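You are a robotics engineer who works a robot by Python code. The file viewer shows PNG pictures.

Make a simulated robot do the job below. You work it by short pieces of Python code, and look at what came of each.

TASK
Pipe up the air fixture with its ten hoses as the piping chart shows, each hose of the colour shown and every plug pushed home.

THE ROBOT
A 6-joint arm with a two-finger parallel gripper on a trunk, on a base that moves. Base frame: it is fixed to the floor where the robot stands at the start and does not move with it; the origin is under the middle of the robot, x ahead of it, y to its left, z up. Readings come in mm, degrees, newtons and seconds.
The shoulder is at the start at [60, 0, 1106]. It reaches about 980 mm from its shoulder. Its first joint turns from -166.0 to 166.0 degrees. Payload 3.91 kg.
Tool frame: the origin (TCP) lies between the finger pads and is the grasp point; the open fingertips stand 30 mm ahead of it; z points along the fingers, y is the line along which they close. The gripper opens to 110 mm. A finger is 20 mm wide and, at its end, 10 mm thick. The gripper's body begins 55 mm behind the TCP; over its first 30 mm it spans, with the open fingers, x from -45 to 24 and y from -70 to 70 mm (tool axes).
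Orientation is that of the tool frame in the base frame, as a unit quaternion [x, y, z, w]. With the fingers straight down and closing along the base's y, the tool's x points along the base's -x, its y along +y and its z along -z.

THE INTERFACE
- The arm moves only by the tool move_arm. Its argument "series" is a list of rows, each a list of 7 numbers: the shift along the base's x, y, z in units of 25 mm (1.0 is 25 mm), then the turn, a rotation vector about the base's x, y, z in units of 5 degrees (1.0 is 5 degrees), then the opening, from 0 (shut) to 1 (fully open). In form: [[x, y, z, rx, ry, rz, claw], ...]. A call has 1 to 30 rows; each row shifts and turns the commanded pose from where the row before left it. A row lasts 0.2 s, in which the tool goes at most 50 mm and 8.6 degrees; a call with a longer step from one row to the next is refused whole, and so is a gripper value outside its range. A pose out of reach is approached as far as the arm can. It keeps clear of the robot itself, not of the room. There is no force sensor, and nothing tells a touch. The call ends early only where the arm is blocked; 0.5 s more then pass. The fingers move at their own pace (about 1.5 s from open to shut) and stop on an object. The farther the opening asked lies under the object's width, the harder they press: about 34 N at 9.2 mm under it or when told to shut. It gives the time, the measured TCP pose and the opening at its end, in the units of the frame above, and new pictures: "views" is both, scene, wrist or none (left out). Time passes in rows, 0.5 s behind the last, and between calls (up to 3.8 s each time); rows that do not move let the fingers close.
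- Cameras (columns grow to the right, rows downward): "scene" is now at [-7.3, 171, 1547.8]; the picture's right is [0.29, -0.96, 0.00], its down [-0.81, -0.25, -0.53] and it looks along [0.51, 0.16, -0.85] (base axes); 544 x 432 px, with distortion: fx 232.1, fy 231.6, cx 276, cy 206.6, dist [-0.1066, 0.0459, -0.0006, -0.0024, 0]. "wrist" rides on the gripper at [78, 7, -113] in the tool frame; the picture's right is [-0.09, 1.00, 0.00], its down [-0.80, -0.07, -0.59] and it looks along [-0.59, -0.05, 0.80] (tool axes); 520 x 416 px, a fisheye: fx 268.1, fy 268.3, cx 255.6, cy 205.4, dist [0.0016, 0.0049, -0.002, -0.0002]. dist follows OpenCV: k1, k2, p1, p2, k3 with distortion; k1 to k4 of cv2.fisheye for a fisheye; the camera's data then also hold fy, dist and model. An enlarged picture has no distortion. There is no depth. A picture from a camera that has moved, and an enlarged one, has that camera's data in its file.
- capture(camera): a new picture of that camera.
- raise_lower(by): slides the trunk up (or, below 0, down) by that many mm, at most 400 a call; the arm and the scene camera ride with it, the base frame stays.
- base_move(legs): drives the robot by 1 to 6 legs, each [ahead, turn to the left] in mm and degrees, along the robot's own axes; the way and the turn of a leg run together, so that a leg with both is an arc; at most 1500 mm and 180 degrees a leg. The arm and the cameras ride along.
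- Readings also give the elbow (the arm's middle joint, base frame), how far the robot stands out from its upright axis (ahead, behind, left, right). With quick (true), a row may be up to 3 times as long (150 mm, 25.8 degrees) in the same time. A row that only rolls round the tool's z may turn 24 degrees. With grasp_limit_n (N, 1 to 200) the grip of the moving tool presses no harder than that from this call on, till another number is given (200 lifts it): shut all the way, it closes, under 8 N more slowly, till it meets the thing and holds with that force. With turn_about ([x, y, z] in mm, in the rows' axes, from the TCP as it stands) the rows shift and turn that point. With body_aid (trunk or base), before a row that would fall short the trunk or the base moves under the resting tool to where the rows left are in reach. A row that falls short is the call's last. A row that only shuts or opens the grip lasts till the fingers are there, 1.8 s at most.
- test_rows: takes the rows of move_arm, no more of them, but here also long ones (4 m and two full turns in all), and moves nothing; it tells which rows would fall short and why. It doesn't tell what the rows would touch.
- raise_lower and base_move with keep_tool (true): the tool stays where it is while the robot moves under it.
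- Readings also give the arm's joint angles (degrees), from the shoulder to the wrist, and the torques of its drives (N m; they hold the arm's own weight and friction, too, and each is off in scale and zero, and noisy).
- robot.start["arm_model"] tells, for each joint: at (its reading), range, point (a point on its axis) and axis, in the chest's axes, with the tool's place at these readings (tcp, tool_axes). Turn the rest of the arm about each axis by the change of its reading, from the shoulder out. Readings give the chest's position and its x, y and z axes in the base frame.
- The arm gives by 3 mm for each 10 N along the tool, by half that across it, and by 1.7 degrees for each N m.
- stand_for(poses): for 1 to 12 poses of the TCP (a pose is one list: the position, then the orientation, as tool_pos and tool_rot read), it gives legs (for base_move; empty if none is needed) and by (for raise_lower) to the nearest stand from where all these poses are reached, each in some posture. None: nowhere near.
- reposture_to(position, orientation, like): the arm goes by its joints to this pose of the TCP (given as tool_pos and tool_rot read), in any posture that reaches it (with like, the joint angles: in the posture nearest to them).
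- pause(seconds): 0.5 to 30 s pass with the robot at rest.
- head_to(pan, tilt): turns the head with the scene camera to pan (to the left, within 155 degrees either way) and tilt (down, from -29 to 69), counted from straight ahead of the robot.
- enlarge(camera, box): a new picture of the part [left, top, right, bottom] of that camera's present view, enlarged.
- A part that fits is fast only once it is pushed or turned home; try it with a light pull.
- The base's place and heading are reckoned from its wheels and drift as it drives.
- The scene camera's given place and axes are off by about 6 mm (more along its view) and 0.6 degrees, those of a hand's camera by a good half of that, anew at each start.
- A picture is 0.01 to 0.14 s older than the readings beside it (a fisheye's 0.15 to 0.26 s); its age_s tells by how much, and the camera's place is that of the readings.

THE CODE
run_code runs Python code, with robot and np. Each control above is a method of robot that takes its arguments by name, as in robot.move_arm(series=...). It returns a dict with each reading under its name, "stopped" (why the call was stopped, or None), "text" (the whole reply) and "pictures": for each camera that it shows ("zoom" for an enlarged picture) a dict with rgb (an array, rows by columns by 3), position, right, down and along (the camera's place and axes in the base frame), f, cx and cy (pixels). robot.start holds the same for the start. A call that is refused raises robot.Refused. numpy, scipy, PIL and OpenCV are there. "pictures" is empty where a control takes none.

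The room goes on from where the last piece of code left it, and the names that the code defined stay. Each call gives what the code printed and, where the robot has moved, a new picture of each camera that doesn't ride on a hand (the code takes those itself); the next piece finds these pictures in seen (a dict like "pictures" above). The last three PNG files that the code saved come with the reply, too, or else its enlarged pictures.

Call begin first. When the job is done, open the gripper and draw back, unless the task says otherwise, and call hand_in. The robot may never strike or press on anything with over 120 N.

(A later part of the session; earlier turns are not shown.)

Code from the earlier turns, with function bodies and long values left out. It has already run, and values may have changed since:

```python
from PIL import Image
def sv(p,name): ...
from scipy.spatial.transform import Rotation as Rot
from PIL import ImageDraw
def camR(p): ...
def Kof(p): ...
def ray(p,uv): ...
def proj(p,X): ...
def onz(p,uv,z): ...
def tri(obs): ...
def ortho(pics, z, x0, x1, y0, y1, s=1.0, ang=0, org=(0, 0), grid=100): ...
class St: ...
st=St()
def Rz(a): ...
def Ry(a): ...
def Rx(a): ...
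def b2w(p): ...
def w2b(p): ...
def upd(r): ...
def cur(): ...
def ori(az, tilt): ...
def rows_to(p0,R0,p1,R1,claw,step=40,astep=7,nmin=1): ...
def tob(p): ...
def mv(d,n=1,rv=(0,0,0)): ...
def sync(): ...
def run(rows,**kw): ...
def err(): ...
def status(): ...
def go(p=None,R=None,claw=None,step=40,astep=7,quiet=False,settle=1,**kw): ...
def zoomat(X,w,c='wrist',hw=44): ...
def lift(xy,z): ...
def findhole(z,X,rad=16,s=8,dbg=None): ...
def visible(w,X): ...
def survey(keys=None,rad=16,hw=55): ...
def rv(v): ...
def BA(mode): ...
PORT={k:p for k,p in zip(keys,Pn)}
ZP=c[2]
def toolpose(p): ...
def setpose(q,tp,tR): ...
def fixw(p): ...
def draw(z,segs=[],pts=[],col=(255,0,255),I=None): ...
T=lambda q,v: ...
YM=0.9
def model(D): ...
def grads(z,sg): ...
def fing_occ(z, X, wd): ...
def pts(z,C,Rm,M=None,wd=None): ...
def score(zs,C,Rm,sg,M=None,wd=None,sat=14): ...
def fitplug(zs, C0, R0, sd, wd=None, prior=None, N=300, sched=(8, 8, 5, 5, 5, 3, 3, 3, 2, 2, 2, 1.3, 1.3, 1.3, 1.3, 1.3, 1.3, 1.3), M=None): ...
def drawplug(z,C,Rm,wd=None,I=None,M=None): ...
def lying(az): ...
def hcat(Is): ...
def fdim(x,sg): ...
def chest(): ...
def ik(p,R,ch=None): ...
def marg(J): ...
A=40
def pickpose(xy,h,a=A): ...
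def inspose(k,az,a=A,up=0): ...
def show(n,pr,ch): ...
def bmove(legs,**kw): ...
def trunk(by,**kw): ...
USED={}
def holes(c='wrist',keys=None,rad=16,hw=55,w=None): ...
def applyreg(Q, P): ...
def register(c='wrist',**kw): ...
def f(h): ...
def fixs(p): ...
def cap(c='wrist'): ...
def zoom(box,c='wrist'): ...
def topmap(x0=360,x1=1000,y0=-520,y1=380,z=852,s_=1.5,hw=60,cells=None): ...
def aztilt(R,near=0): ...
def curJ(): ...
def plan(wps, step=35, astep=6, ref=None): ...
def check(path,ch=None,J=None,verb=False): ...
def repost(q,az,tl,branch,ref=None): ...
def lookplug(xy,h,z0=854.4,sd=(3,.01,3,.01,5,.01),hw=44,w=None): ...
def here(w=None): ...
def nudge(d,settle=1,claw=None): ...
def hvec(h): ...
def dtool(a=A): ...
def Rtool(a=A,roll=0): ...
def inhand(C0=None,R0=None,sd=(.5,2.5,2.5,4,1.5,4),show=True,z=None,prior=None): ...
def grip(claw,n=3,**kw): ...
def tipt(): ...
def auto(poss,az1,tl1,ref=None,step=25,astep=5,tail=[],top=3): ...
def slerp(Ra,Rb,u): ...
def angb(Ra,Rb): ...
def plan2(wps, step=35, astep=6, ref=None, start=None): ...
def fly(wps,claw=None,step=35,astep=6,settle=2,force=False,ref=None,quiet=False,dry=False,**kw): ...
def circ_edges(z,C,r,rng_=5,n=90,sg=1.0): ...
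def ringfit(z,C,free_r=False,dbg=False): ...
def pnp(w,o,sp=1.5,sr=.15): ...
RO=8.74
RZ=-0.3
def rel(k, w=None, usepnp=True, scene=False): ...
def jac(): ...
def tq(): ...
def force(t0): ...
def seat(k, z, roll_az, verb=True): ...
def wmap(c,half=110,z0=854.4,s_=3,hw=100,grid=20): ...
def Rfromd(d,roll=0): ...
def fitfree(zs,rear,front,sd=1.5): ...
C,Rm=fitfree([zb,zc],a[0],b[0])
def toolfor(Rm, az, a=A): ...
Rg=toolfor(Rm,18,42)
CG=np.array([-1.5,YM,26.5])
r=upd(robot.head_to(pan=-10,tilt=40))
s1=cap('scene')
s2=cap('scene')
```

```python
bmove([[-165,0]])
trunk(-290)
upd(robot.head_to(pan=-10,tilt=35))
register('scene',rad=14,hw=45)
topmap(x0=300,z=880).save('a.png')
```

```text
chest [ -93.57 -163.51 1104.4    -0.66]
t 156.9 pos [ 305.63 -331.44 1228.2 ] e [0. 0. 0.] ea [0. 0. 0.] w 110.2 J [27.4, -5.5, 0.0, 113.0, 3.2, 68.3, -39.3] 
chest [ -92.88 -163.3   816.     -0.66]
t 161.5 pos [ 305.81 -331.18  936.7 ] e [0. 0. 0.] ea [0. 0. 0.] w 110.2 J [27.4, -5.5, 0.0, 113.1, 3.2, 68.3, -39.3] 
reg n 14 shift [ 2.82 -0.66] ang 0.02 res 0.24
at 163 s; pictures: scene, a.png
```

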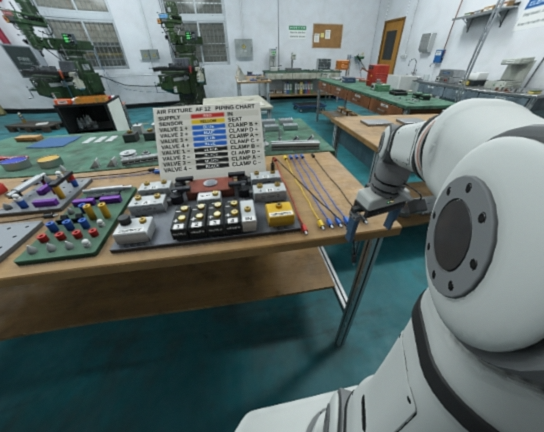

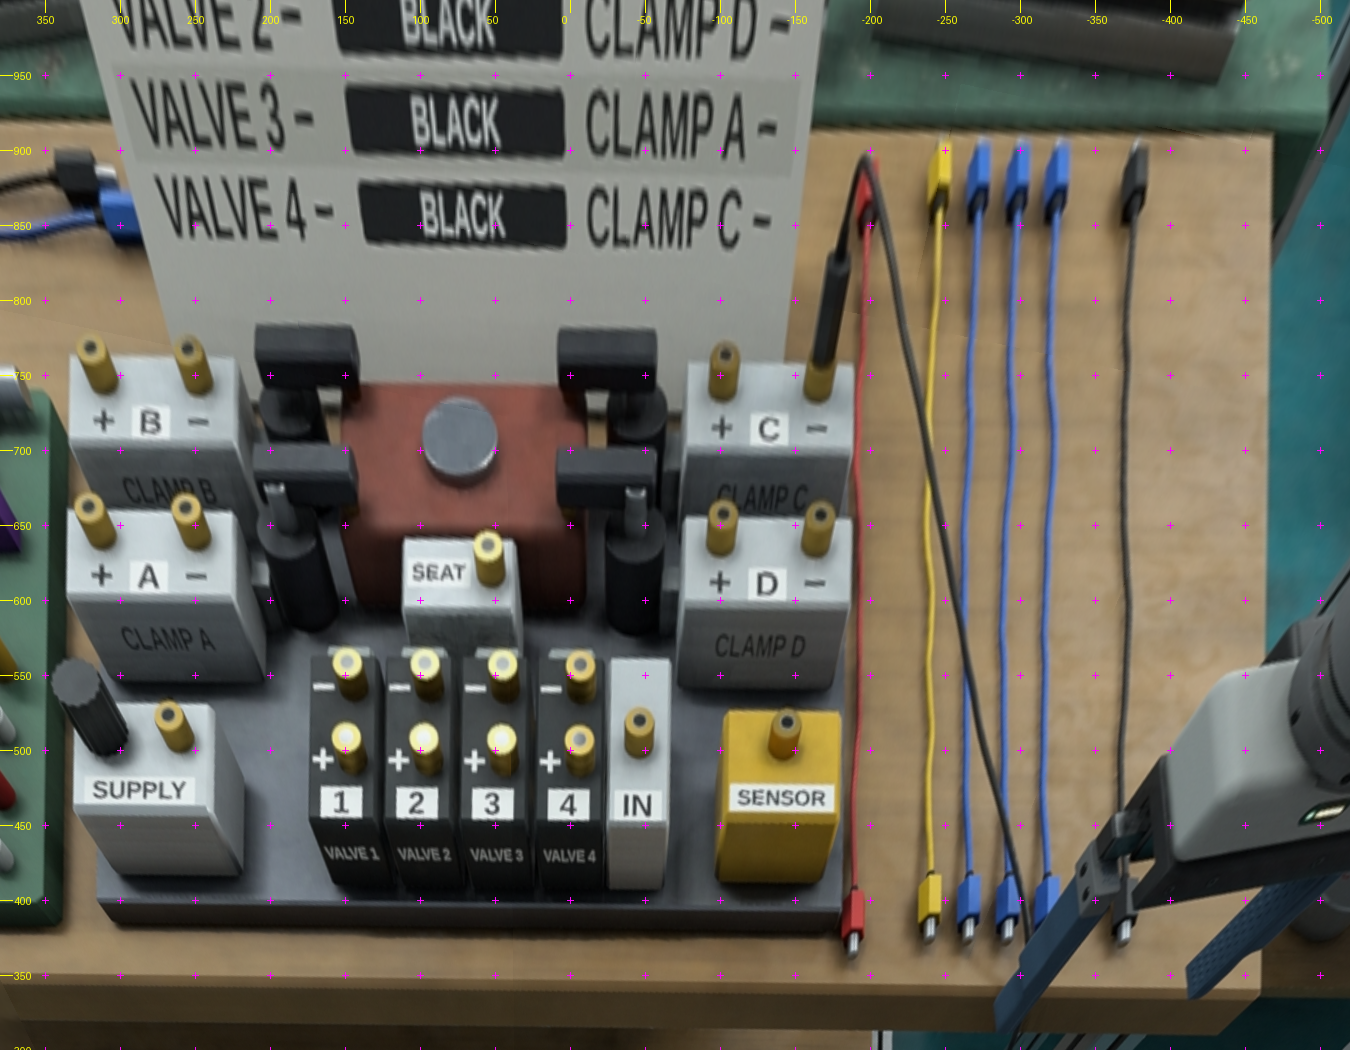

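```python
def seeplug(C,Rm,sd=(2,2,2,2,2,4),w=None,hw=44):
    w=w or cap(); z=zoomat(C,w,hw=hw)
    C2,Rm2,s,mu=fitplug([z],C,Rm,sd,wd=st.r['width']); Ct=(C2-z['tp'])@z['tR']; Rt=z['tR'].T@Rm2
    print('plug',C2,'d',Rm2[:,2],'s',round(s,2),'| tool',Ct,'a',np.degrees(np.arctan2(Rt[0,2],Rt[2,2])).round(1),'side',np.degrees(Rt[1,2]).round(1))
    return C2,Rm2,drawplug(z,C2,Rm2,st.r['width']),z
back=Rg@dtool(42+90)
fly([([290,-360,860],Rg),(C+back*35,Rg)],ref=CG,claw=.33,settle=4)
C,Rm,I1,z=seeplug(C,Rm,sd=(3,3,3,2,2,4))
sv(cap(),'a.png'); I1.save('b.png')
```

```text
t 165.0 pos [ 302.89 -354.36  801.6 ] e [ 0.18 -1.09 -0.97] ea [-0.14  0.12 -0.15] w 36.3 J [41.4, 0.4, 0.0, 134.3, 42.1, 37.8, -92.4] 
plug [ 348.9  -336.16  771.01] d [-0.2  -0.07 -0.98] s 0.49 | tool [-28.51   2.9   50.21] a 40.5 side -0.2
at 165 s; pictures: scene, a.png, b.png
```

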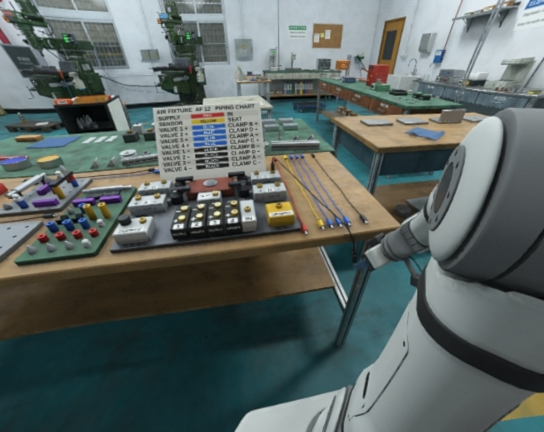

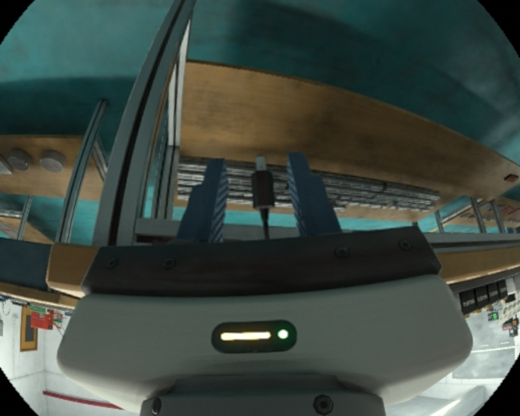

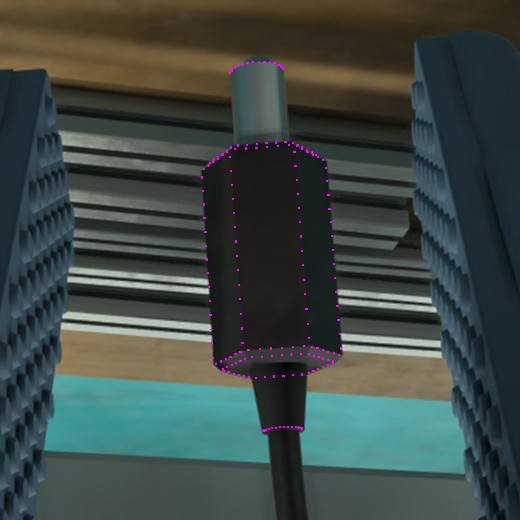

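```python
nudge(C-T(z,CG),settle=3)
C,Rm,I1,z=seeplug(C,Rm)
d=C-T(z,CG); print(d)
if np.linalg.norm(d)>1.5: nudge(d,settle=2)
grip(0)
Ct,Rt,I2,z=inhand(CG); st.Ct,st.Rt=Ct,Rt
hcat([I1,I2]).save('a.png')
```

```text
plug [ 348.37 -337.24  771.16] d [-0.2  -0.08 -0.98] s 0.5 | tool [ 0.36  0.02 26.45] a 40.6 side -0.4
[-1.31 -1.36 -0.83]
in hand [-1.75  0.86 27.07] along/below 3.6 -1.9 a 40.9 side -0.2 roll 0.0 s 0.52 w 14.6
at 168 s; pictures: scene, a.png
```

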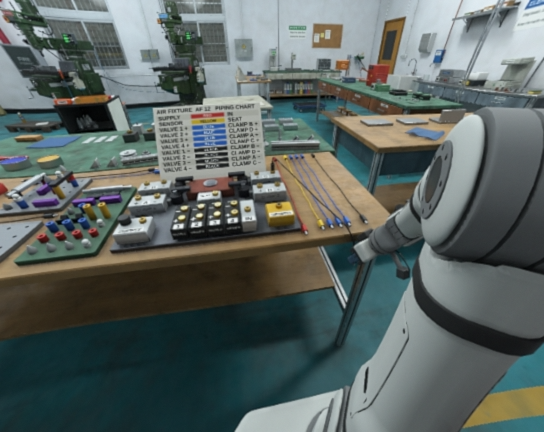

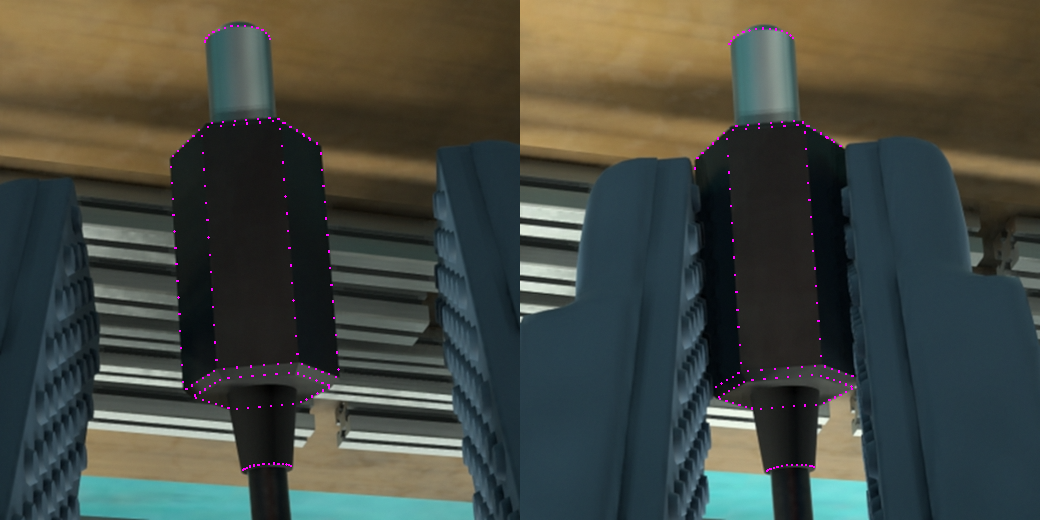

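```python
def insR(az):
    d=st.Rt[:,2]; R=ori(az,np.degrees(np.arctan2(d[0],d[2]))); v=R@d; ax=np.cross(v,[0,0,-1.]); return Rot.from_rotvec(ax).as_matrix()@R
P=PORT['4-']; Ri=insR(-5)
fly([([335,-338,900],st.cR),([380,-280,1020],None),([450,-120,1050],None),(P+[-15,0,80],Ri),(P+[0,0,20],Ri)],ref=tipt(),step=22,astep=5,settle=3)
st.off=np.zeros(3)
def look2(X,hw=70):
    w=cap(); s=cap('scene'); z=zoomat(X,s,'scene',hw=hw); return hcat([Image.fromarray(w['rgb']),Image.fromarray(z['rgb'])])
Ct,Rt,I2,z=inhand(st.Ct,st.Rt,sd=(.3,1,1,1.5,.5,2))
look2([560,-80,930]).save('a.png')
d,I1,z=rel('4-'); hcat([I1,I2]).save('b.png')
```

```text
t 176.0 pos [488.78  -7.85 975.2 ] e [-1.65  0.13 -1.24] ea [-0.18 -0.   -0.03] w 14.6 J [-23.7, 3.5, 0.0, 105.3, -30.2, 37.6, 46.7] 
in hand [-2.15  0.57 27.91] along/below 4.0 -1.0 a 41.8 side 0.6 roll -2.2 s 0.51 w 14.6
ring [ 2.41 -0.92 15.68] n 23 off [-4.13  0.68  4.26]
pnp ['D+', 'SEAT', '3-', '1-', '2+', '2-', '3+', '4+', 'IN', 'SEN'] [-1.84 -0.56 -1.25  0.14 -0.09  0.34] 2.0
   by pnp [-3.47 -0.58 18.72]
at 176 s; pictures: scene, a.png, b.png
```

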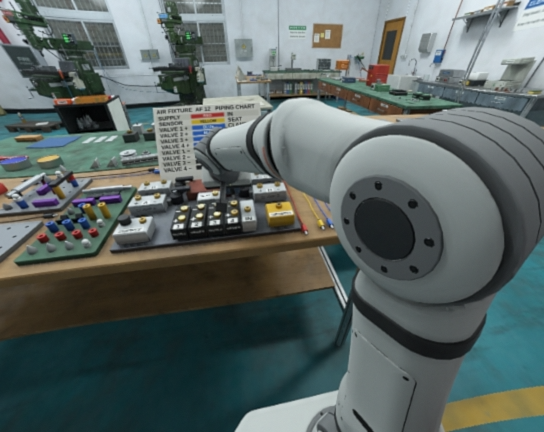

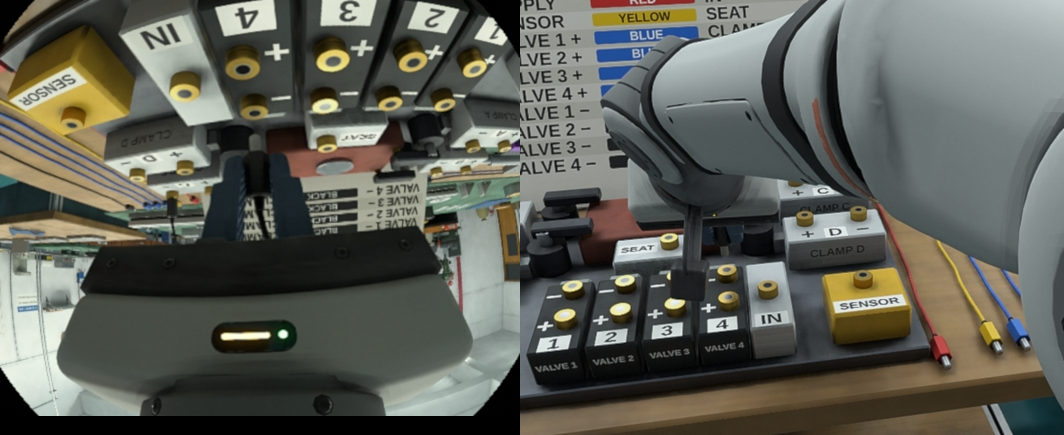

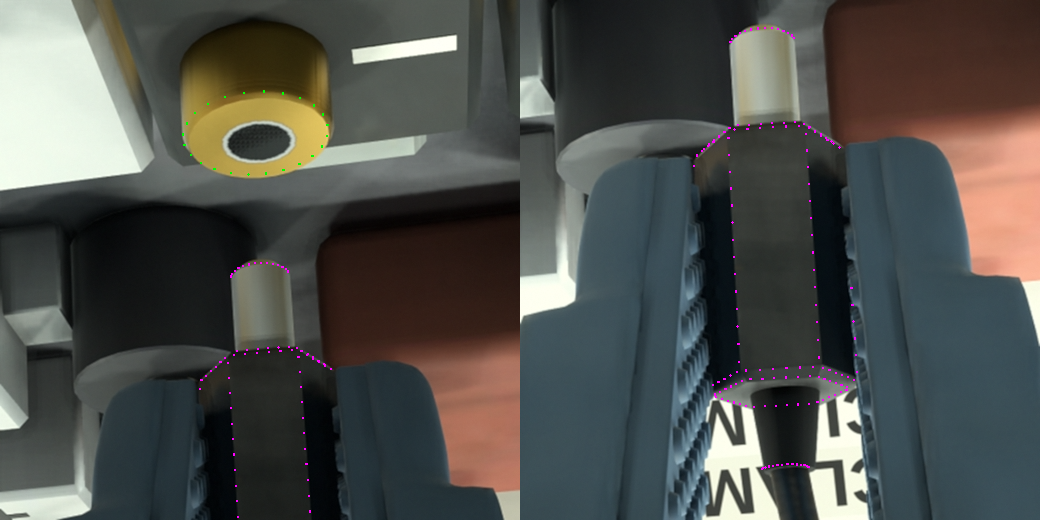

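```python
def avg_hand(Ct,Rt,wt=.5):
    st.Ct=st.Ct*(1-wt)+Ct*wt; st.Rt=slerp(st.Rt,Rt,wt)
avg_hand(Ct,Rt,.4)
def rel(k,w=None,usepnp=True):
    w=w or cap(); P=PORT[k]; z=zoomat((P+T(w,st.Ct)*1.0)/2-[0,0,3],w,hw=46)
    h=findhole(z,P+st.off,8); seeds=[P+st.off+[0,0,dz] for dz in(0,1,-1)]
    if h is not None:
        r_=h[0]-z['position']; r_/=np.linalg.norm(r_); seeds=[z['position']+r_*((P+st.off-z['position'])@r_)]+seeds[:1]
    best=max([ringfit(z,g+[0,0,RZ]) for g in seeds],key=lambda f:f[3])
    Pr=best[0]-[0,0,RZ]; tip=T(z,tipt()); out=tip-Pr; wt=1. if best[3]>=50 else .3 if best[3]>=38 else 0.
    print('ring',out,'n',best[3],'off',Pr-P)
    if usepnp:
        o,_=holes(keys=[q for q in PORT if q!=k and np.linalg.norm(PORT[q]-w['position'])<260],rad=8,hw=55,w=w)
        if h is not None: o[k]=onz(z,proj(z,h[0]),ZP)
        if len(o)>=3:
            tp,tR=pnp(w,o,sp=2,sr=.25); o2=tp+tR@tipt()-P; print('   by pnp',o2); out=(out*wt+o2)/(wt+1); wt+=1
    I=drawplug(z,T(z,st.Ct),z['tR']@st.Rt,st.r['width']); a=np.linspace(0,6.283,25); E=np.c_[np.cos(a),np.sin(a),0*a]
    D=ImageDraw.Draw(I)
    for u,v in proj(z,best[0]+RO*E): D.ellipse([u-.7,v-.7,u+.7,v+.7],fill=(0,255,0))
    if wt==0: I.save('fail.png'); raise Exception('port not measured')
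    st.off=tip-out-P
    return out,I,z
st.off=np.zeros(3)
d,I1,z=rel('4-')
nudge([-d[0],-d[1],5-d[2]],settle=2); status()
d,I2,z=rel('4-'); hcat([I1,I2]).save('a.png')
```

```text
ring [-2.47 -0.62 18.1 ] n 79 off [0.94 0.4  1.69]
pnp ['SEAT', '3-', '1-', '2+', '2-', '3+', '4+', 'IN', 'SEN', '4-'] [-1.79 -0.61 -1.24  0.17 -0.04  0.33] 1.9
   by pnp [-3.28 -0.59 18.56]
t 177.0 pos [492.44  -8.85 961.6 ] e [-0.86 -1.48 -1.51] ea [-0.2  -0.11 -0.04] w 14.6 J [-23.4, 4.4, 0.0, 106.3, -31.4, 35.8, 48.0] 
ring [ 1.51 -1.17  5.37] n 67 off [ 0.89 -0.02  0.55]
pnp ['SEAT', '3-', '1-', '2+', '2-', '3+', '4+', 'IN', 'SEN', '4-'] [-1.8  -0.07 -0.1   0.08 -0.03  0.28] 6.5
   by pnp [ 0.62 -1.11  5.83]
at 177 s; pictures: scene, a.png
```

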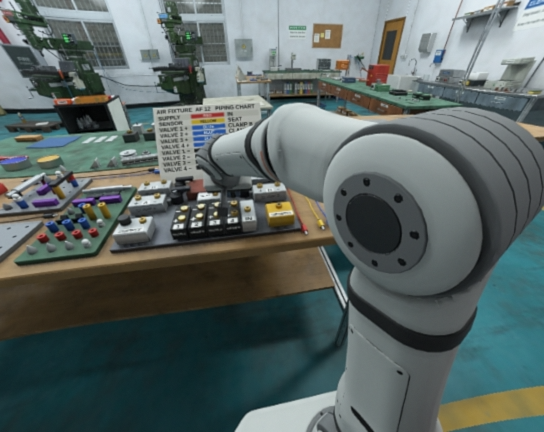

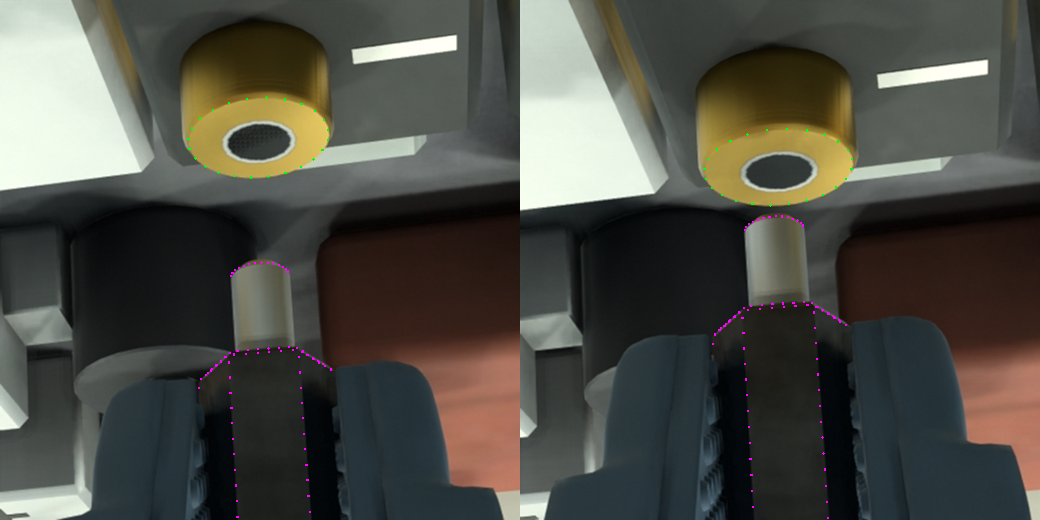

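```python
def push(k,d,fwd=0.8,fmax=20):
    P=PORT[k]; f=-(st.cR@dtool(A+90)); f[2]=0; f/=np.linalg.norm(f)
    c=-(d-f*fwd)*.8; nudge([c[0],c[1],1.5-d[2]],settle=1); t0=tq(); Is=[]; hist=[]
    for i in range(14):
        nudge([0,0,-3],settle=1); w=cap(); m=T(w,tipt())-P-st.off; F=force(t0); cm=st.cp+st.cR@tipt()-P-st.off
        print(i,'cmd z',cm[2].round(1),'meas',m,'F',F); hist.append(m)
        if i in(1,3) or F[2]>12: Is.append(Image.fromarray(zoomat(T(w,st.Ct)-[0,0,12],w,hw=46)['rgb']).crop((130,40,390,480)))
        if m[2]>-3.5 and F[2]>8: 
            Is.append(Image.fromarray(zoomat(T(w,st.Ct)-[0,0,12],w,hw=46)['rgb']).crop((130,40,390,480)))
            hcat(Is).save('fail.png'); nudge([0,0,3-cm[2]]); raise Exception('missed the hole')
        if m[2]<-4 and np.hypot(*F[:2])>2.5: nudge(np.r_[np.clip(F[:2]*.2,-1,1),0],settle=0)
        if F[2]>fmax or m[2]-cm[2]>14: break
    hist=np.array(hist); ins=hist[hist[:,2]<-5]; print('in-hole forward offset',(ins@f).mean().round(2),'depth',hist[-2:,2].mean().round(1))
    st.lift=m[2]-cm[2]
    return hcat(Is[-6:])
def release(k,col,back=30,claw=.24):
    nudge([0,0,st.lift-2.5],settle=1); grip(claw); go(st.cp-st.cR[:,2]*back+[0,0,2],settle=2,quiet=True); USED[k]=col
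    w=cap(); z=zoomat(PORT[k]+st.off+[0,0,12],w,hw=44); return Image.fromarray(z['rgb'])
push('4-',d).save('a.png')
```

```text
0 cmd z -0.9 meas [ 1.37  1.41 -1.71] F [-0.32 -1.74  1.73]
1 cmd z -3.9 meas [ 1.86  0.28 -2.63] F [ 1.41 -0.89  3.56]
2 cmd z -6.9 meas [ 2.15  0.42 -3.83] F [ 2.63 -1.41  4.87]
3 cmd z -9.9 meas [ 1.94  0.56 -7.69] F [ 1.29 -1.19  6.09]
4 cmd z -12.9 meas [ 2.4  -0.4  -8.23] F [ 1.19 -1.08  8.6 ]
5 cmd z -15.9 meas [ 2.91  0.3  -9.14] F [ 0.22 -4.21 12.51]
6 cmd z -18.9 meas [  1.77   0.06 -14.28] F [-1.61 -0.77 11.36]
7 cmd z -21.9 meas [  1.48   0.76 -13.61] F [ 1.48 -1.75 17.81]
8 cmd z -24.9 meas [  1.72   0.65 -13.81] F [ 2.71 -1.67 22.28]
in-hole forward offset 2.0 depth -13.7
at 183 s; pictures: scene, a.png
```

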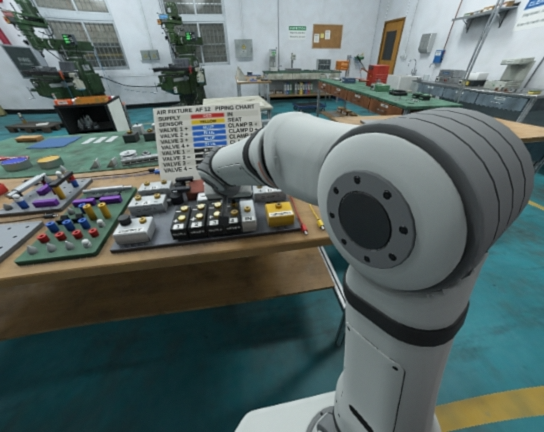

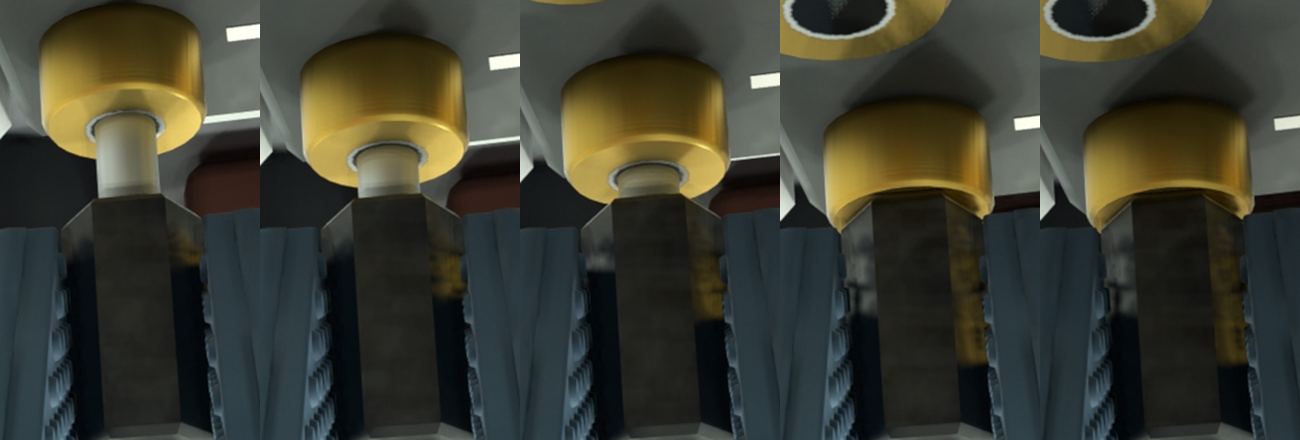

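```python
I=release('4-','black')
go(st.cp-st.cR[:,2]*50+[-30,0,0],settle=2)
hcat([I,Image.fromarray(cap()['rgb'])]).save('a.png')
fly([([330,-330,1080],10,20)])
s=cap('scene'); sv(zoomat([600,-80,930],s,'scene',hw=60),'b.png')
```

```text
t 186.5 pos [ 409.5    -4.85 1003.2 ] e [-1.94 -1.48  0.17] ea [0.12 0.05 0.2 ] w 26.4 J [-29.1, -7.3, 0.0, 112.3, -31.3, 43.4, 50.4] 
t 189.5 pos [ 320.39 -335.7  1105.  ] e [ 3.91 -2.4   2.92] ea [ 0.    0.1  -0.03] w 26.4 J [32.2, -8.6, 0.0, 92.1, 13.5, 81.9, -43.1]
at 189 s; pictures: scene, a.png, b.png
```

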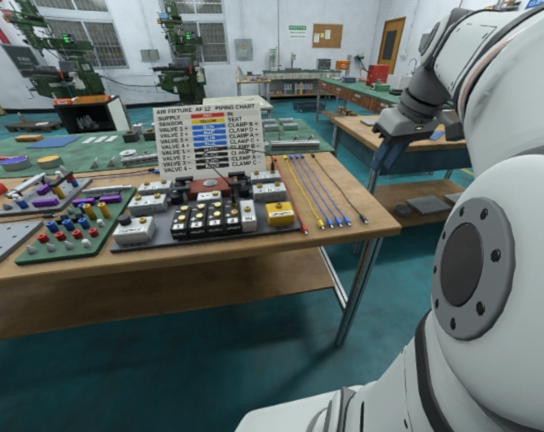

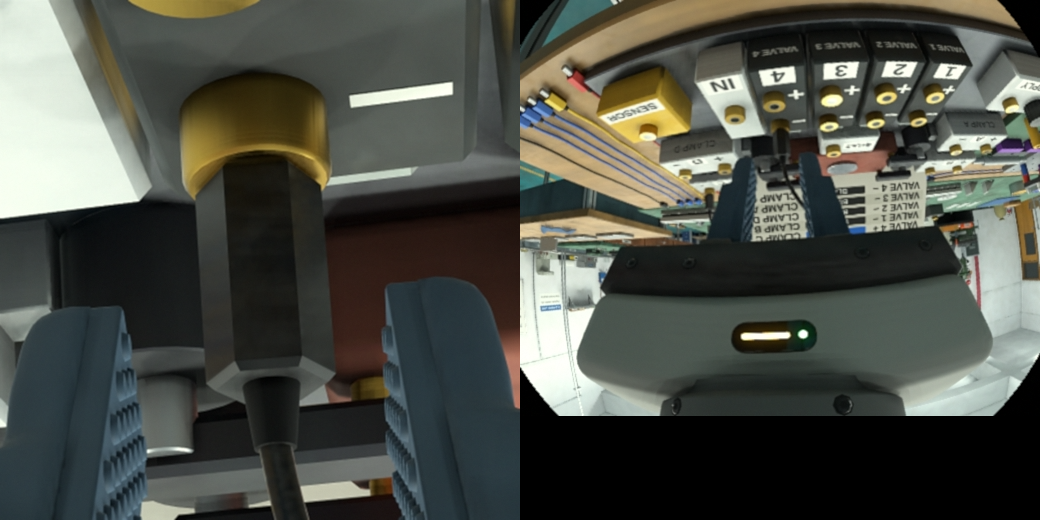

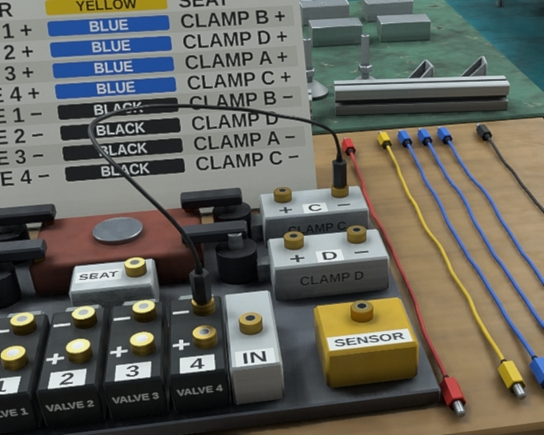

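```python
def dry(start,wps,ch,branch,ref=None,verb=False):
    wps=[(w_[0],ori(w_[1],w_[2])) if len(w_)==3 else w_ for w_ in wps]
    s=ik(*start,np.array(ch,float))
    if not s: return None
    return s[branch].round(0),check(plan2(wps,35,6,ref,start),np.array(ch,float),s[branch],verb)
for ch in([0,-164,1105,-.7],[0,-164,1000,-.7],[30,-164,1100,-.7],[30,-164,1000,-.7]):
    print(ch)
    for xy,k,az in(((940,-259),'SEN',90),((940,-343),'C+',60),((938,-397),'D-',90),((940,-315),'D+',60),((930,-209),'IN',70)):
        P=PORT[k]; s0=pickpose(xy,0)
        print('  ',k,dry(s0,[([xy[0]-70,xy[1],940],s0[1]),([(xy[0]+P[0])/2-30,-300,1010],None),(P+[0,-60,80],az,40),(P+[0,0,20],az,40)],ch,1,tipt()))
```

```text
[0, -164, 1105, -0.7]
   SEN (array([   7.,   72.,   54., -126.,   -7.,  -59.]), (6, 40, array([  16.,   28.,  123., -130.,  -54.,   35.])))
   C+ (array([  13.,   75.,   48., -128.,  -14.,  -60.]), (6, 22, array([   6.,   41.,   96., -119.,  -42.,   67.])))
   D- (array([  17.,   78.,   41., -132.,  -19.,  -58.]), (3, 21, array([  14.,   40.,   98., -135.,  -62.,   46.])))
   D+ (array([  11.,   74.,   50., -126.,  -11.,  -61.]), (11, 23, array([   7.,   32.,  116., -109.,  -39.,   52.])))
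   IN (array([   3.,   69.,   60., -108.,   -3.,  -75.]), (10, 59, array([   3.,   22.,  135., -102.,  -39.,   36.])))
[0, -164, 1000, -0.7]
   SEN (array([   7.,   62.,   57., -152.,  -13.,  -32.]), (0, 25, array([  16.,   16.,  120., -137.,  -65.,   47.])))
   C+ (array([  13.,   65.,   51., -144.,  -18.,  -44.]), (1, 17, array([   6.,   32.,   93., -129.,  -49.,   81.])))
   D- (array([  17.,   68.,   44., -143.,  -23.,  -47.]), (-1, 17, array([  14.,   31.,   95., -139.,  -71.,   55.])))
   D+ (array([  11.,   64.,   53., -145.,  -16.,  -41.]), (3, 18, array([   7.,   21.,  113., -123.,  -45.,   71.])))
   IN (array([   3.,   60.,   62., -161.,   -9.,  -21.]), (1, 28, array([   3.,    8.,  131., -120.,  -46.,   61.])))
[30, -164, 1100, -0.7]
   SEN (array([   7.,   66.,   65.,  -76.,   -6., -109.]), (7, 40, array([  17.,   25.,  128., -130.,  -53.,   32.])))
   C+ (array([  14.,   69.,   60., -102.,  -11.,  -88.]), (9, 23, array([   6.,   38.,  103., -117.,  -41.,   63.])))
   D- (array([  18.,   71.,   54., -112.,  -15.,  -80.]), (4, 22, array([  15.,   37.,  104., -135.,  -61.,   44.])))
   D+ (array([ 12.,  68.,  62., -95., -10., -93.]), (13, 24, array([   7.,   28.,  121., -107.,  -39.,   49.])))
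   IN (array([   3.,   64.,   70.,  -34.,   -5., -149.]), (5, 46, array([   3.,   19.,  140., -100.,  -39.,   33.])))
[30, -164, 1000, -0.7]
   SEN (array([   7.,   57.,   67., -134.,   -8.,  -51.]), (1, 35, array([  17.,   13.,  125., -137.,  -64.,   46.])))
   C+ (array([  14.,   60.,   62., -129.,  -15.,  -59.]), (2, 19, array([   6.,   29.,   99., -127.,  -48.,   78.])))
   D- (array([  18.,   62.,   57., -130.,  -19.,  -61.]), (0, 19, array([  15.,   28.,  101., -139.,  -70.,   53.])))
   D+ (array([  12.,   59.,   64., -129.,  -12.,  -58.]), (4, 21, array([   7.,   17.,  118., -122.,  -44.,   68.])))
   IN (array([   3.,   55.,   72., -138.,   -4.,  -44.]), (3, 56, array([   3.,    5.,  136., -119.,  -45.,   59.])))
at 189 s; pictures: none, as the robot has not moved
```

```python
trunk(310)
bmove([[115,0]])
upd(robot.head_to(pan=-10,tilt=50))
register('scene',rad=14,hw=45)
repost([790,-330,1150],180,-40,1)
fly([([900,-275,980],180,-50),([938,-261,905],180,-50)],claw=.235,settle=4)
w=cap(); C,hh,I,z=lookplug([938,-259],0,w=w); hcat([Image.fromarray(w['rgb']),I]).save('a.png')
```

```text
chest [ -95.38 -160.78 1122.6    -0.68]
t 194.2 pos [ 319.29 -335.89 1412.9 ] e [0. 0. 0.] ea [0. 0. 0.] w 26.4 J [32.1, -8.6, 0.0, 91.7, 13.4, 82.2, -42.9] 
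chest [  18.38 -163.68 1123.2    -0.72]
t 196.4 pos [ 432.77 -339.02 1413.2 ] e [0. 0. 0.] ea [0. 0. 0.] w 26.4 J [32.2, -8.6, 0.0, 91.6, 13.4, 82.3, -43.0] 
reg n 18 shift [-1.41 -0.79] ang -0.12 res 0.13
want [  16.   31.   84. -158.  -29.  -32.]
t 202.5 pos [ 779.5  -328.93 1173.3 ] e [1.68 0.17 0.23] ea [-0.24  0.2  -0.02] w 26.4 J [15.5, 30.7, 0.0, 83.4, -158.6, -28.8, -31.5] 
t 205.4 pos [ 921.63 -261.89  924.5 ] e [-0.37 -1.79 -1.1 ] ea [ 0.25 -0.01  0.04] w 26.4 J [7.5, 64.8, 0.0, 63.9, -104.3, -6.4, -80.6] 
flat fit [ 936.98 -262.21  854.22] -0.8 0.58 free fit [ 936.81 -262.2   854.68] [ 1.   -0.01 -0.02] 0.59 [-0.    0.45 -0.17  0.81  0.13  0.15]
at 205 s; pictures: scene, a.png
```

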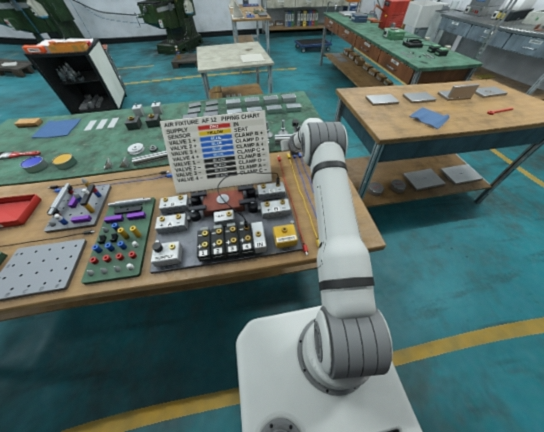

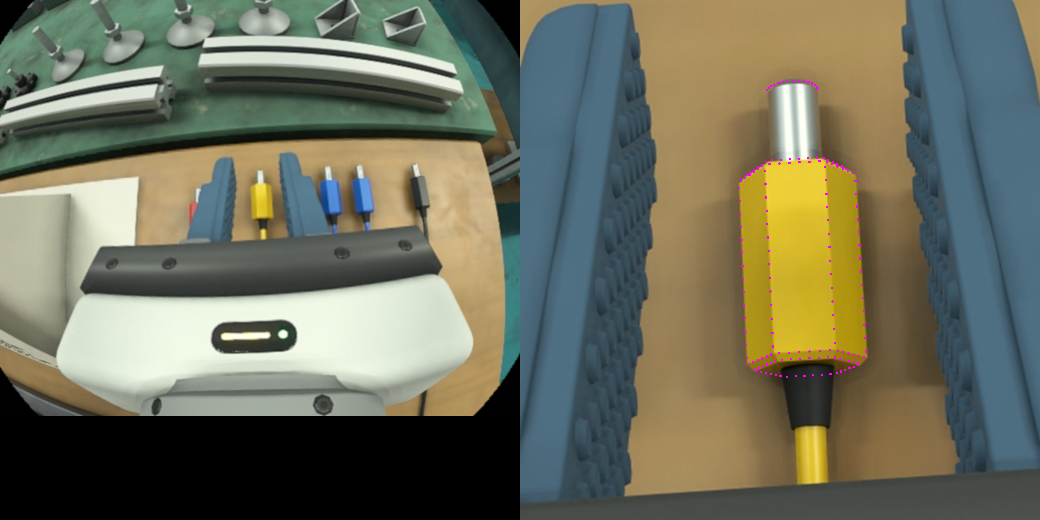

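```python
def descend(C,hh,off=0.,a=A,along=3.5):
    # off: sideways offset of the hand, along heading hh+90
    R=ori(hh+180,-(90-a)); side=hvec(hh+90)
    aim=lambda C,hh:C-along*hvec(hh)+off*side
    fly([(aim(C,hh)+[0,0,17],R)],settle=2,quiet=True)
    for zt in(15,9):
        w=cap(); C,hh2,I,z=lookplug(C,hh,w=w,sd=(1.5,.01,1.5,.01,2,.01)); d=aim(C,hh2)+[0,0,zt]-here(w); print('corr',d)
        if zt==9 or np.hypot(*d[:2])>.5: nudge(d*[.85,.85,1],settle=2)
    w=cap(); t0=tq(); nudge([0,0,855.6-here(w)[2]],settle=2)
    w=cap(); print('z',here(w)[2],'F',force(t0))
    if force(t0)[2]<2.5: nudge([0,0,-1.5],settle=1); w=cap(); print('z',here(w)[2],'F',force(t0))
    C2,hh2,I,z=lookplug(C,hh,w=w,sd=(1.5,.01,1.5,.01,2,.01)); print('in tool',(C2-w['tp'])@w['tR'])
    st.side=side*off
    return I
def close(shift=None,lift=22):
    sh=-st.side if shift is None else np.array(shift,float)
    if np.linalg.norm(sh)>.5: st.claw=18.5/110; go(st.cp+sh*.9+[0,0,.3],settle=1,quiet=True)
    grip(0); nudge([0,0,lift],settle=2)
    Ct,Rt,I,z=inhand(); st.Ct,st.Rt=Ct,Rt; return I
I=descend(C,hh,off=3.8); sv(zoom([170,110,350,250]),'b.png'); I.save('a.png')
```

```text
flat fit [ 936.43 -262.2   854.58] -0.8 0.54 free fit [ 936.02 -262.23  856.05] [ 1.   -0.01 -0.01] 0.55 [-0.03  1.47 -0.41  0.67 -0.02  0.02]
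corr [ 0.93  1.14 -0.45]
flat fit [ 937.44 -261.86  854.52] -0.8 0.54 free fit [ 937.   -261.86  856.05] [ 1.   -0.02 -0.01] 0.55 [-0.01  1.54 -0.44  0.62 -0.02  0.01]
corr [ 0.46 -1.08 -7.19]
z 856.3092002675367 F [-0.13  0.47 -0.12]
z 855.8467542513529 F [-5.2   0.17  5.4 ]
flat fit [ 935.68 -261.83  854.46] -0.9 0.54 free fit [ 935.41 -261.81  855.08] [ 1.   -0.01 -0.02] 0.54 [ 0.02  0.62 -0.27  0.84  0.07  0.38]
in tool [-5.69  5.31 27.41]
at 209 s; pictures: scene, b.png, a.png
```

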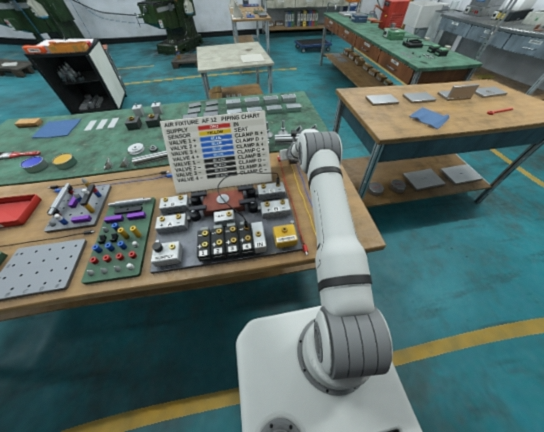

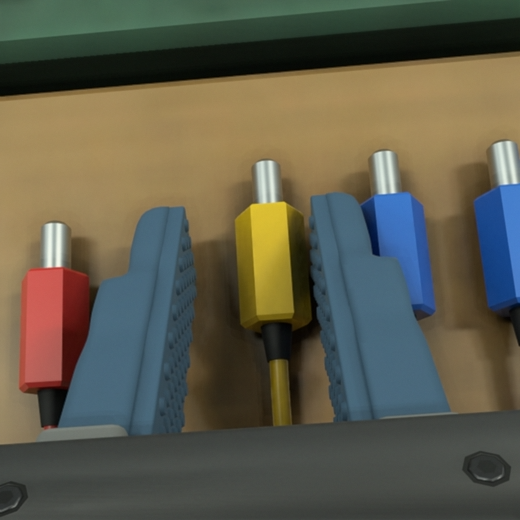

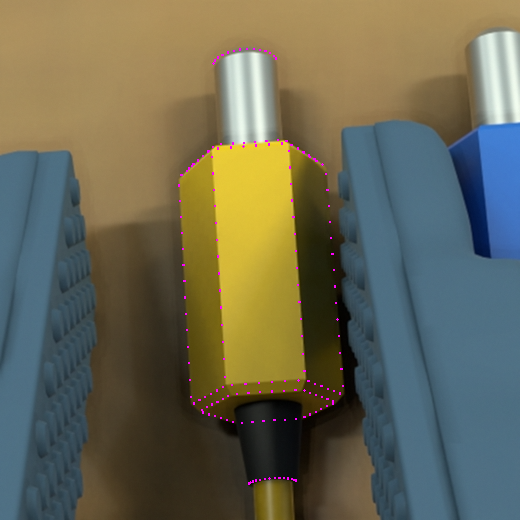

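```python
I=close(); I.save('a.png')
P=PORT['SEN']; Ri=insR(90)
wps=[([870,-275,940],st.cR),([700,-290,1020],None),([520,-275,1040],None),(P+[0,-50,85],Ri),(P+[0,0,20],Ri)]
fly(wps,ref=tipt(),dry=2)
```

```text
in hand [-6.11  0.8  28.14] along/below 1.6 2.2 a 39.6 side 0.2 roll -0.2 s 0.53 w 14.1
[ 895. -264.  914.] [   8.   62.   71.  -58.   -7. -127.]
[ 872. -267.  930.] [   8.   58.   78.  -46.   -9. -139.]
[ 849. -270.  947.] [   9.   54.   84.  -41.  -10. -145.]
[ 826. -273.  963.] [  10.   50.   90.  -38.  -12. -149.]
[ 806. -274.  976.] [  10.   46.   93.  -51.   -9. -131.]
[ 786. -275.  988.] [ 10.  43.  95. -81.  -7. -97.]
[ 767. -277. 1001.] [  11.   40.   97. -118.   -7.  -56.]
[ 748. -278. 1013.] [  11.   37.   99. -139.  -11.  -30.]
[ 729. -280. 1026.] [  12.   35.  100. -149.  -15.  -16.]
[ 710. -282. 1038.] [  13.   32.  101. -154.  -20.   -7.]
[ 691. -284. 1050.] [  14.   30.  101. -156.  -25.   -1.]
[ 673. -287. 1062.] [  15.   28.  102. -157.  -30.    4.]
[ 653. -286. 1066.] [  16.   27.  103. -157.  -34.    8.]
[ 633. -285. 1070.] [  17.   25.  105. -157.  -38.   11.]
[ 613. -285. 1074.] [  18.   24.  106. -156.  -41.   14.]
[ 593. -285. 1077.] [  19.   22.  107. -155.  -45.   17.]
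[ 573. -285. 1080.] [  21.   21.  109. -154.  -48.   19.]
[ 553. -285. 1083.] [  22.   20.  110. -153.  -52.   21.]
[ 533. -285. 1086.] [  24.   19.  112. -152.  -55.   24.]
[ 512. -285. 1088.] [  26.   18.  114. -151.  -58.   26.]
[ 505. -270. 1079.] [  25.   19.  115. -149.  -59.   29.]
[ 498. -255. 1070.] [  25.   19.  117. -147.  -60.   31.]
[ 490. -239. 1060.] [  24.   20.  119. -144.  -60.   33.]
[ 483. -224. 1050.] [  24.   21.  121. -141.  -61.   35.]
[ 475. -209. 1040.] [  23.   22.  123. -138.  -61.   37.]
[ 475. -192. 1018.] [  21.   24.  124. -135.  -58.   35.]
[ 475. -176.  997.] [  19.   26.  126. -132.  -54.   32.]
[ 475. -159.  975.] [  17.   29.  127. -129.  -51.   30.]
(7, 41, array([  17.,   29.,  127., -129.,  -51.,   30.]))
at 212 s; pictures: scene, a.png
```

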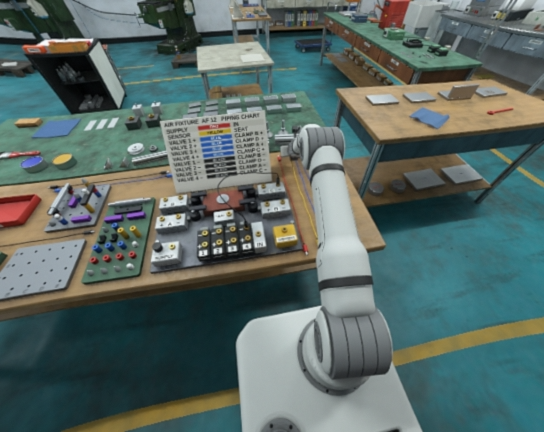

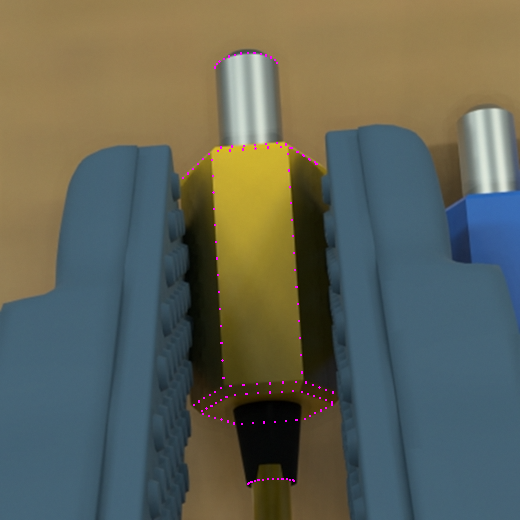

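```python
wps=[([880,-275,935],Rz(18)@st.cR),([700,-290,1020],None),([520,-275,1040],None),(P+[0,-50,85],Ri),(P+[0,0,20],Ri)]
print(fly(wps,ref=tipt(),dry=1))
fly(wps[:3]+[],ref=tipt(),dry=1)
fly(wps,ref=tipt(),step=20,astep=4,settle=3)
st.off=np.zeros(3)
Ct,Rt,I2,z=inhand(st.Ct,st.Rt,sd=(.3,1,1,1.5,.5,2))
look2([450,-180,880]).save('a.png')
d,I1,z=rel('SEN'); hcat([I1,I2]).save('b.png')
```

```text
(15, 13, array([  17.,   29.,  127., -129.,  -51.,   30.]))
(15, 13, array([  17.,   29.,  127., -129.,  -51.,   30.]))
(2, 7, array([  34.,   10.,  145.,  -76.,  -38., -147.]))
t 222.1 pos [ 475.39 -158.82  975.5 ] e [0.75 0.04 0.57] ea [-0.2   0.03  0.22] w 14.1 J [16.8, 29.0, 0.0, 126.5, -129.0, -51.3, 30.1] 
in hand [-6.54  0.31 29.27] along/below 2.2 3.2 a 41.8 side 0.0 roll -3.6 s 0.5 w 14.1
ring [ 1.63 -0.94 19.08] n 59 off [-0.48  2.21  1.07]
at 224 s; pictures: scene, a.png, b.png
```

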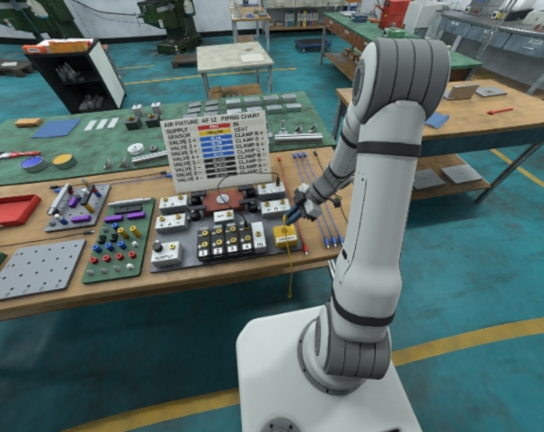

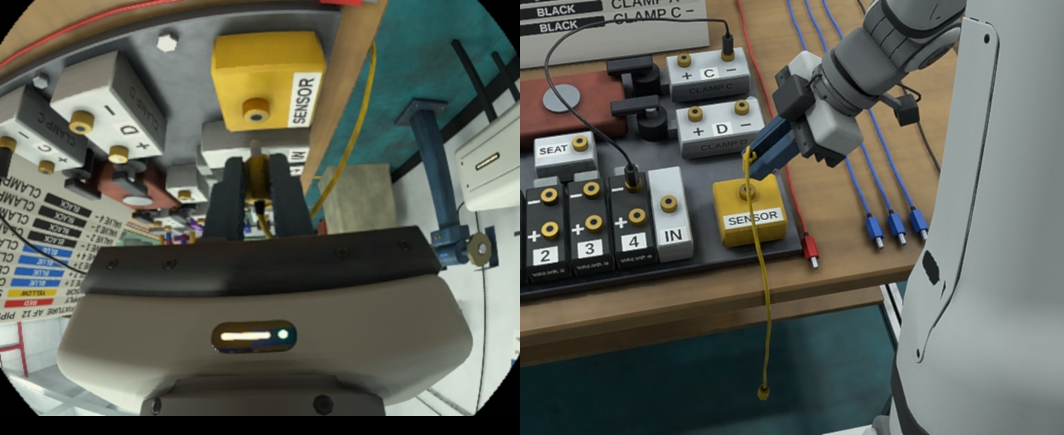

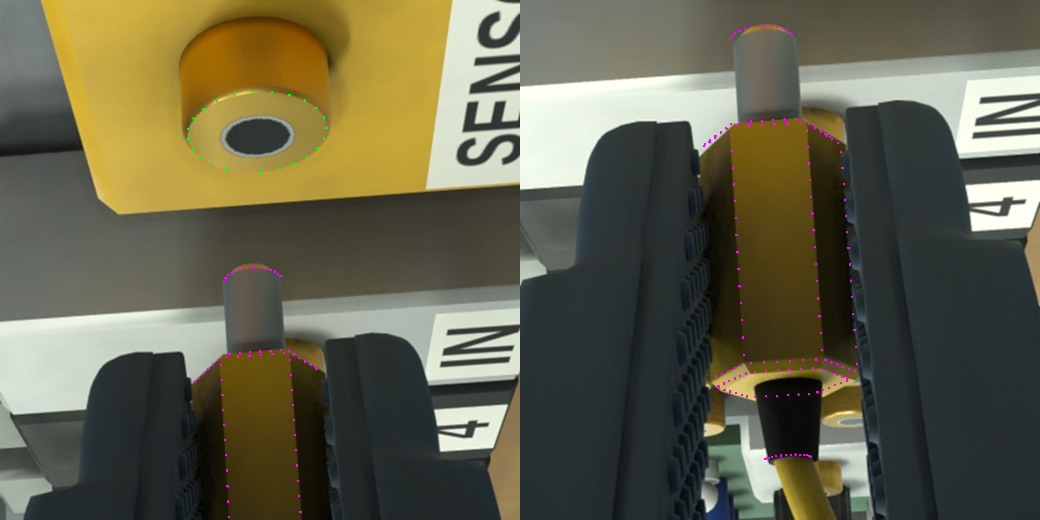

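```python
def fdir():
    f=-(st.cR@dtool(A+90)); f[2]=0; return f/np.linalg.norm(f)
def align(k,d,fwd=1.6):
    for it in range(3):
        c=-(d-fdir()*fwd)*(1 if it==0 else .8); nudge([c[0],c[1],5-d[2]],settle=2)
        d,I,z=rel(k)
        if np.hypot(*(d-fdir()*fwd)[:2])<1.6: break
    return d,I
d,I=align('SEN',d)
Ip=push('SEN',d,fwd=1.6); hcat([I,Ip]).save('a.png')
```

```text
ring [-0.71  0.58  5.48] n 57 off [-0.62  1.78  0.26]
0 cmd z -1.3 meas [ 2.07  2.77 -1.09] F [-0.73  0.46  2.18]
1 cmd z -4.3 meas [ 0.01  2.48 -2.33] F [ 1.33 -2.42  4.35]
2 cmd z -7.3 meas [ 0.17  0.57 -6.13] F [-1.32 -3.12  3.76]
3 cmd z -10.3 meas [ 0.22  0.92 -7.68] F [1.83 0.4  7.69]
4 cmd z -13.3 meas [ 0.36  0.64 -8.26] F [ 1.55  0.27 10.67]
5 cmd z -16.3 meas [  0.08   1.66 -11.79] F [ 1.6  -0.54 10.71]
6 cmd z -19.3 meas [  0.95   0.3  -13.59] F [ 2.27  1.68 17.62]
7 cmd z -22.3 meas [  0.93   0.34 -13.56] F [ 1.62  0.1  25.73]
in-hole forward offset 0.74 depth -13.6
at 231 s; pictures: scene, a.png
```

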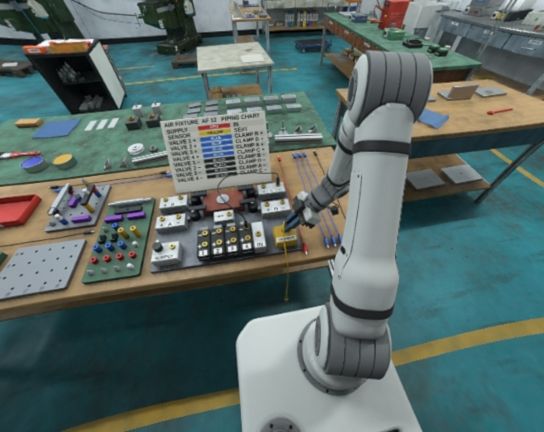

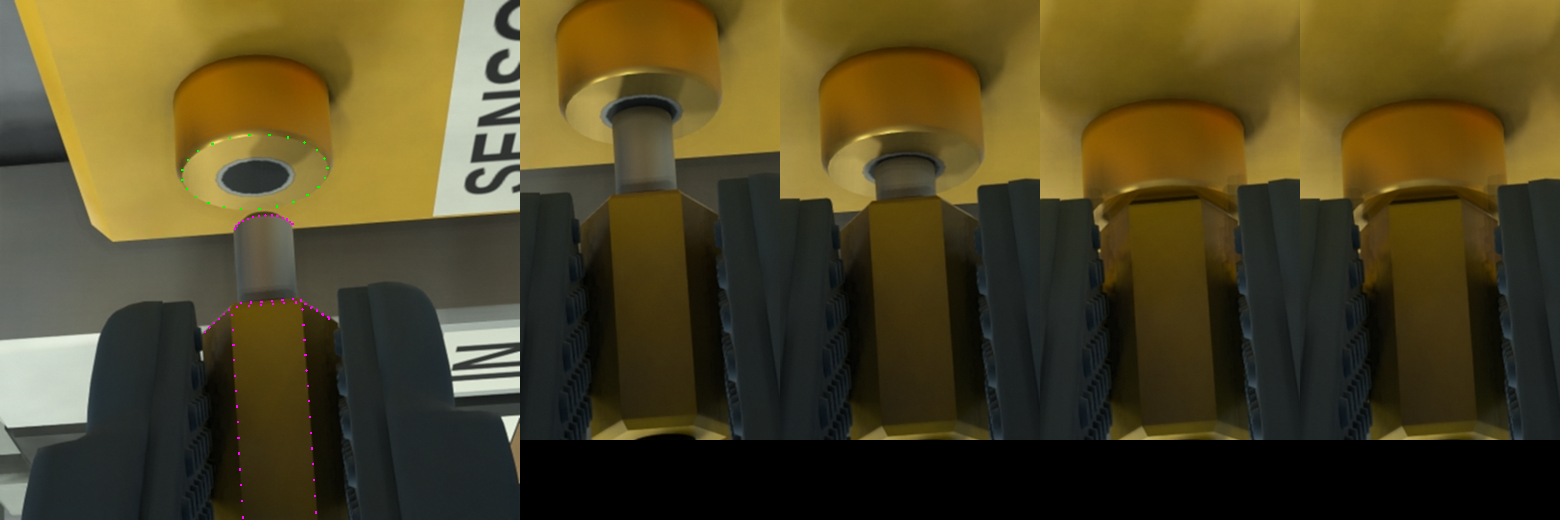

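```python
I=release('SEN','yellow'); I.save('a.png')
go(st.cp-st.cR[:,2]*60+[0,0,10],settle=1)
fly([([560,-330,1180],70,25)])
s=cap('scene'); za=zoomat([355,-150,560],s,'scene',hw=35); 
bmove([[-120,0]])
register('scene',rad=14,hw=45)
s=cap('scene'); zb=zoomat([355,-150,560],s,'scene',hw=35)
hcat([Image.fromarray(za['rgb']),Image.fromarray(zb['rgb'])]).save('b.png')
```

```text
t 234.7 pos [ 474.08 -210.91 1018.9 ] e [ 0.52  2.26 -1.56] ea [0.02 0.23 0.05] w 26.4 J [23.7, 24.8, 0.0, 123.0, -137.5, -59.2, 34.4] 
t 236.8 pos [ 554.09 -344.17 1202.3 ] e [-1.36  0.95  1.51] ea [-0.12  0.17 -0.11] w 26.4 J [29.7, 17.9, 0.0, 94.1, -154.7, -74.5, 71.5] 
chest [-100.6  -161.86 1122.7    -0.66]
t 238.9 pos [ 433.11 -344.37 1201.7 ] e [0. 0. 0.] ea [0. 0. 0.] w 26.4 J [29.7, 17.9, 0.0, 94.2, -154.6, -74.4, 71.4] 
reg n 17 shift [ 0.37 -0.44] ang -0.07 res 0.12
at 239 s; pictures: scene, a.png, b.png
```

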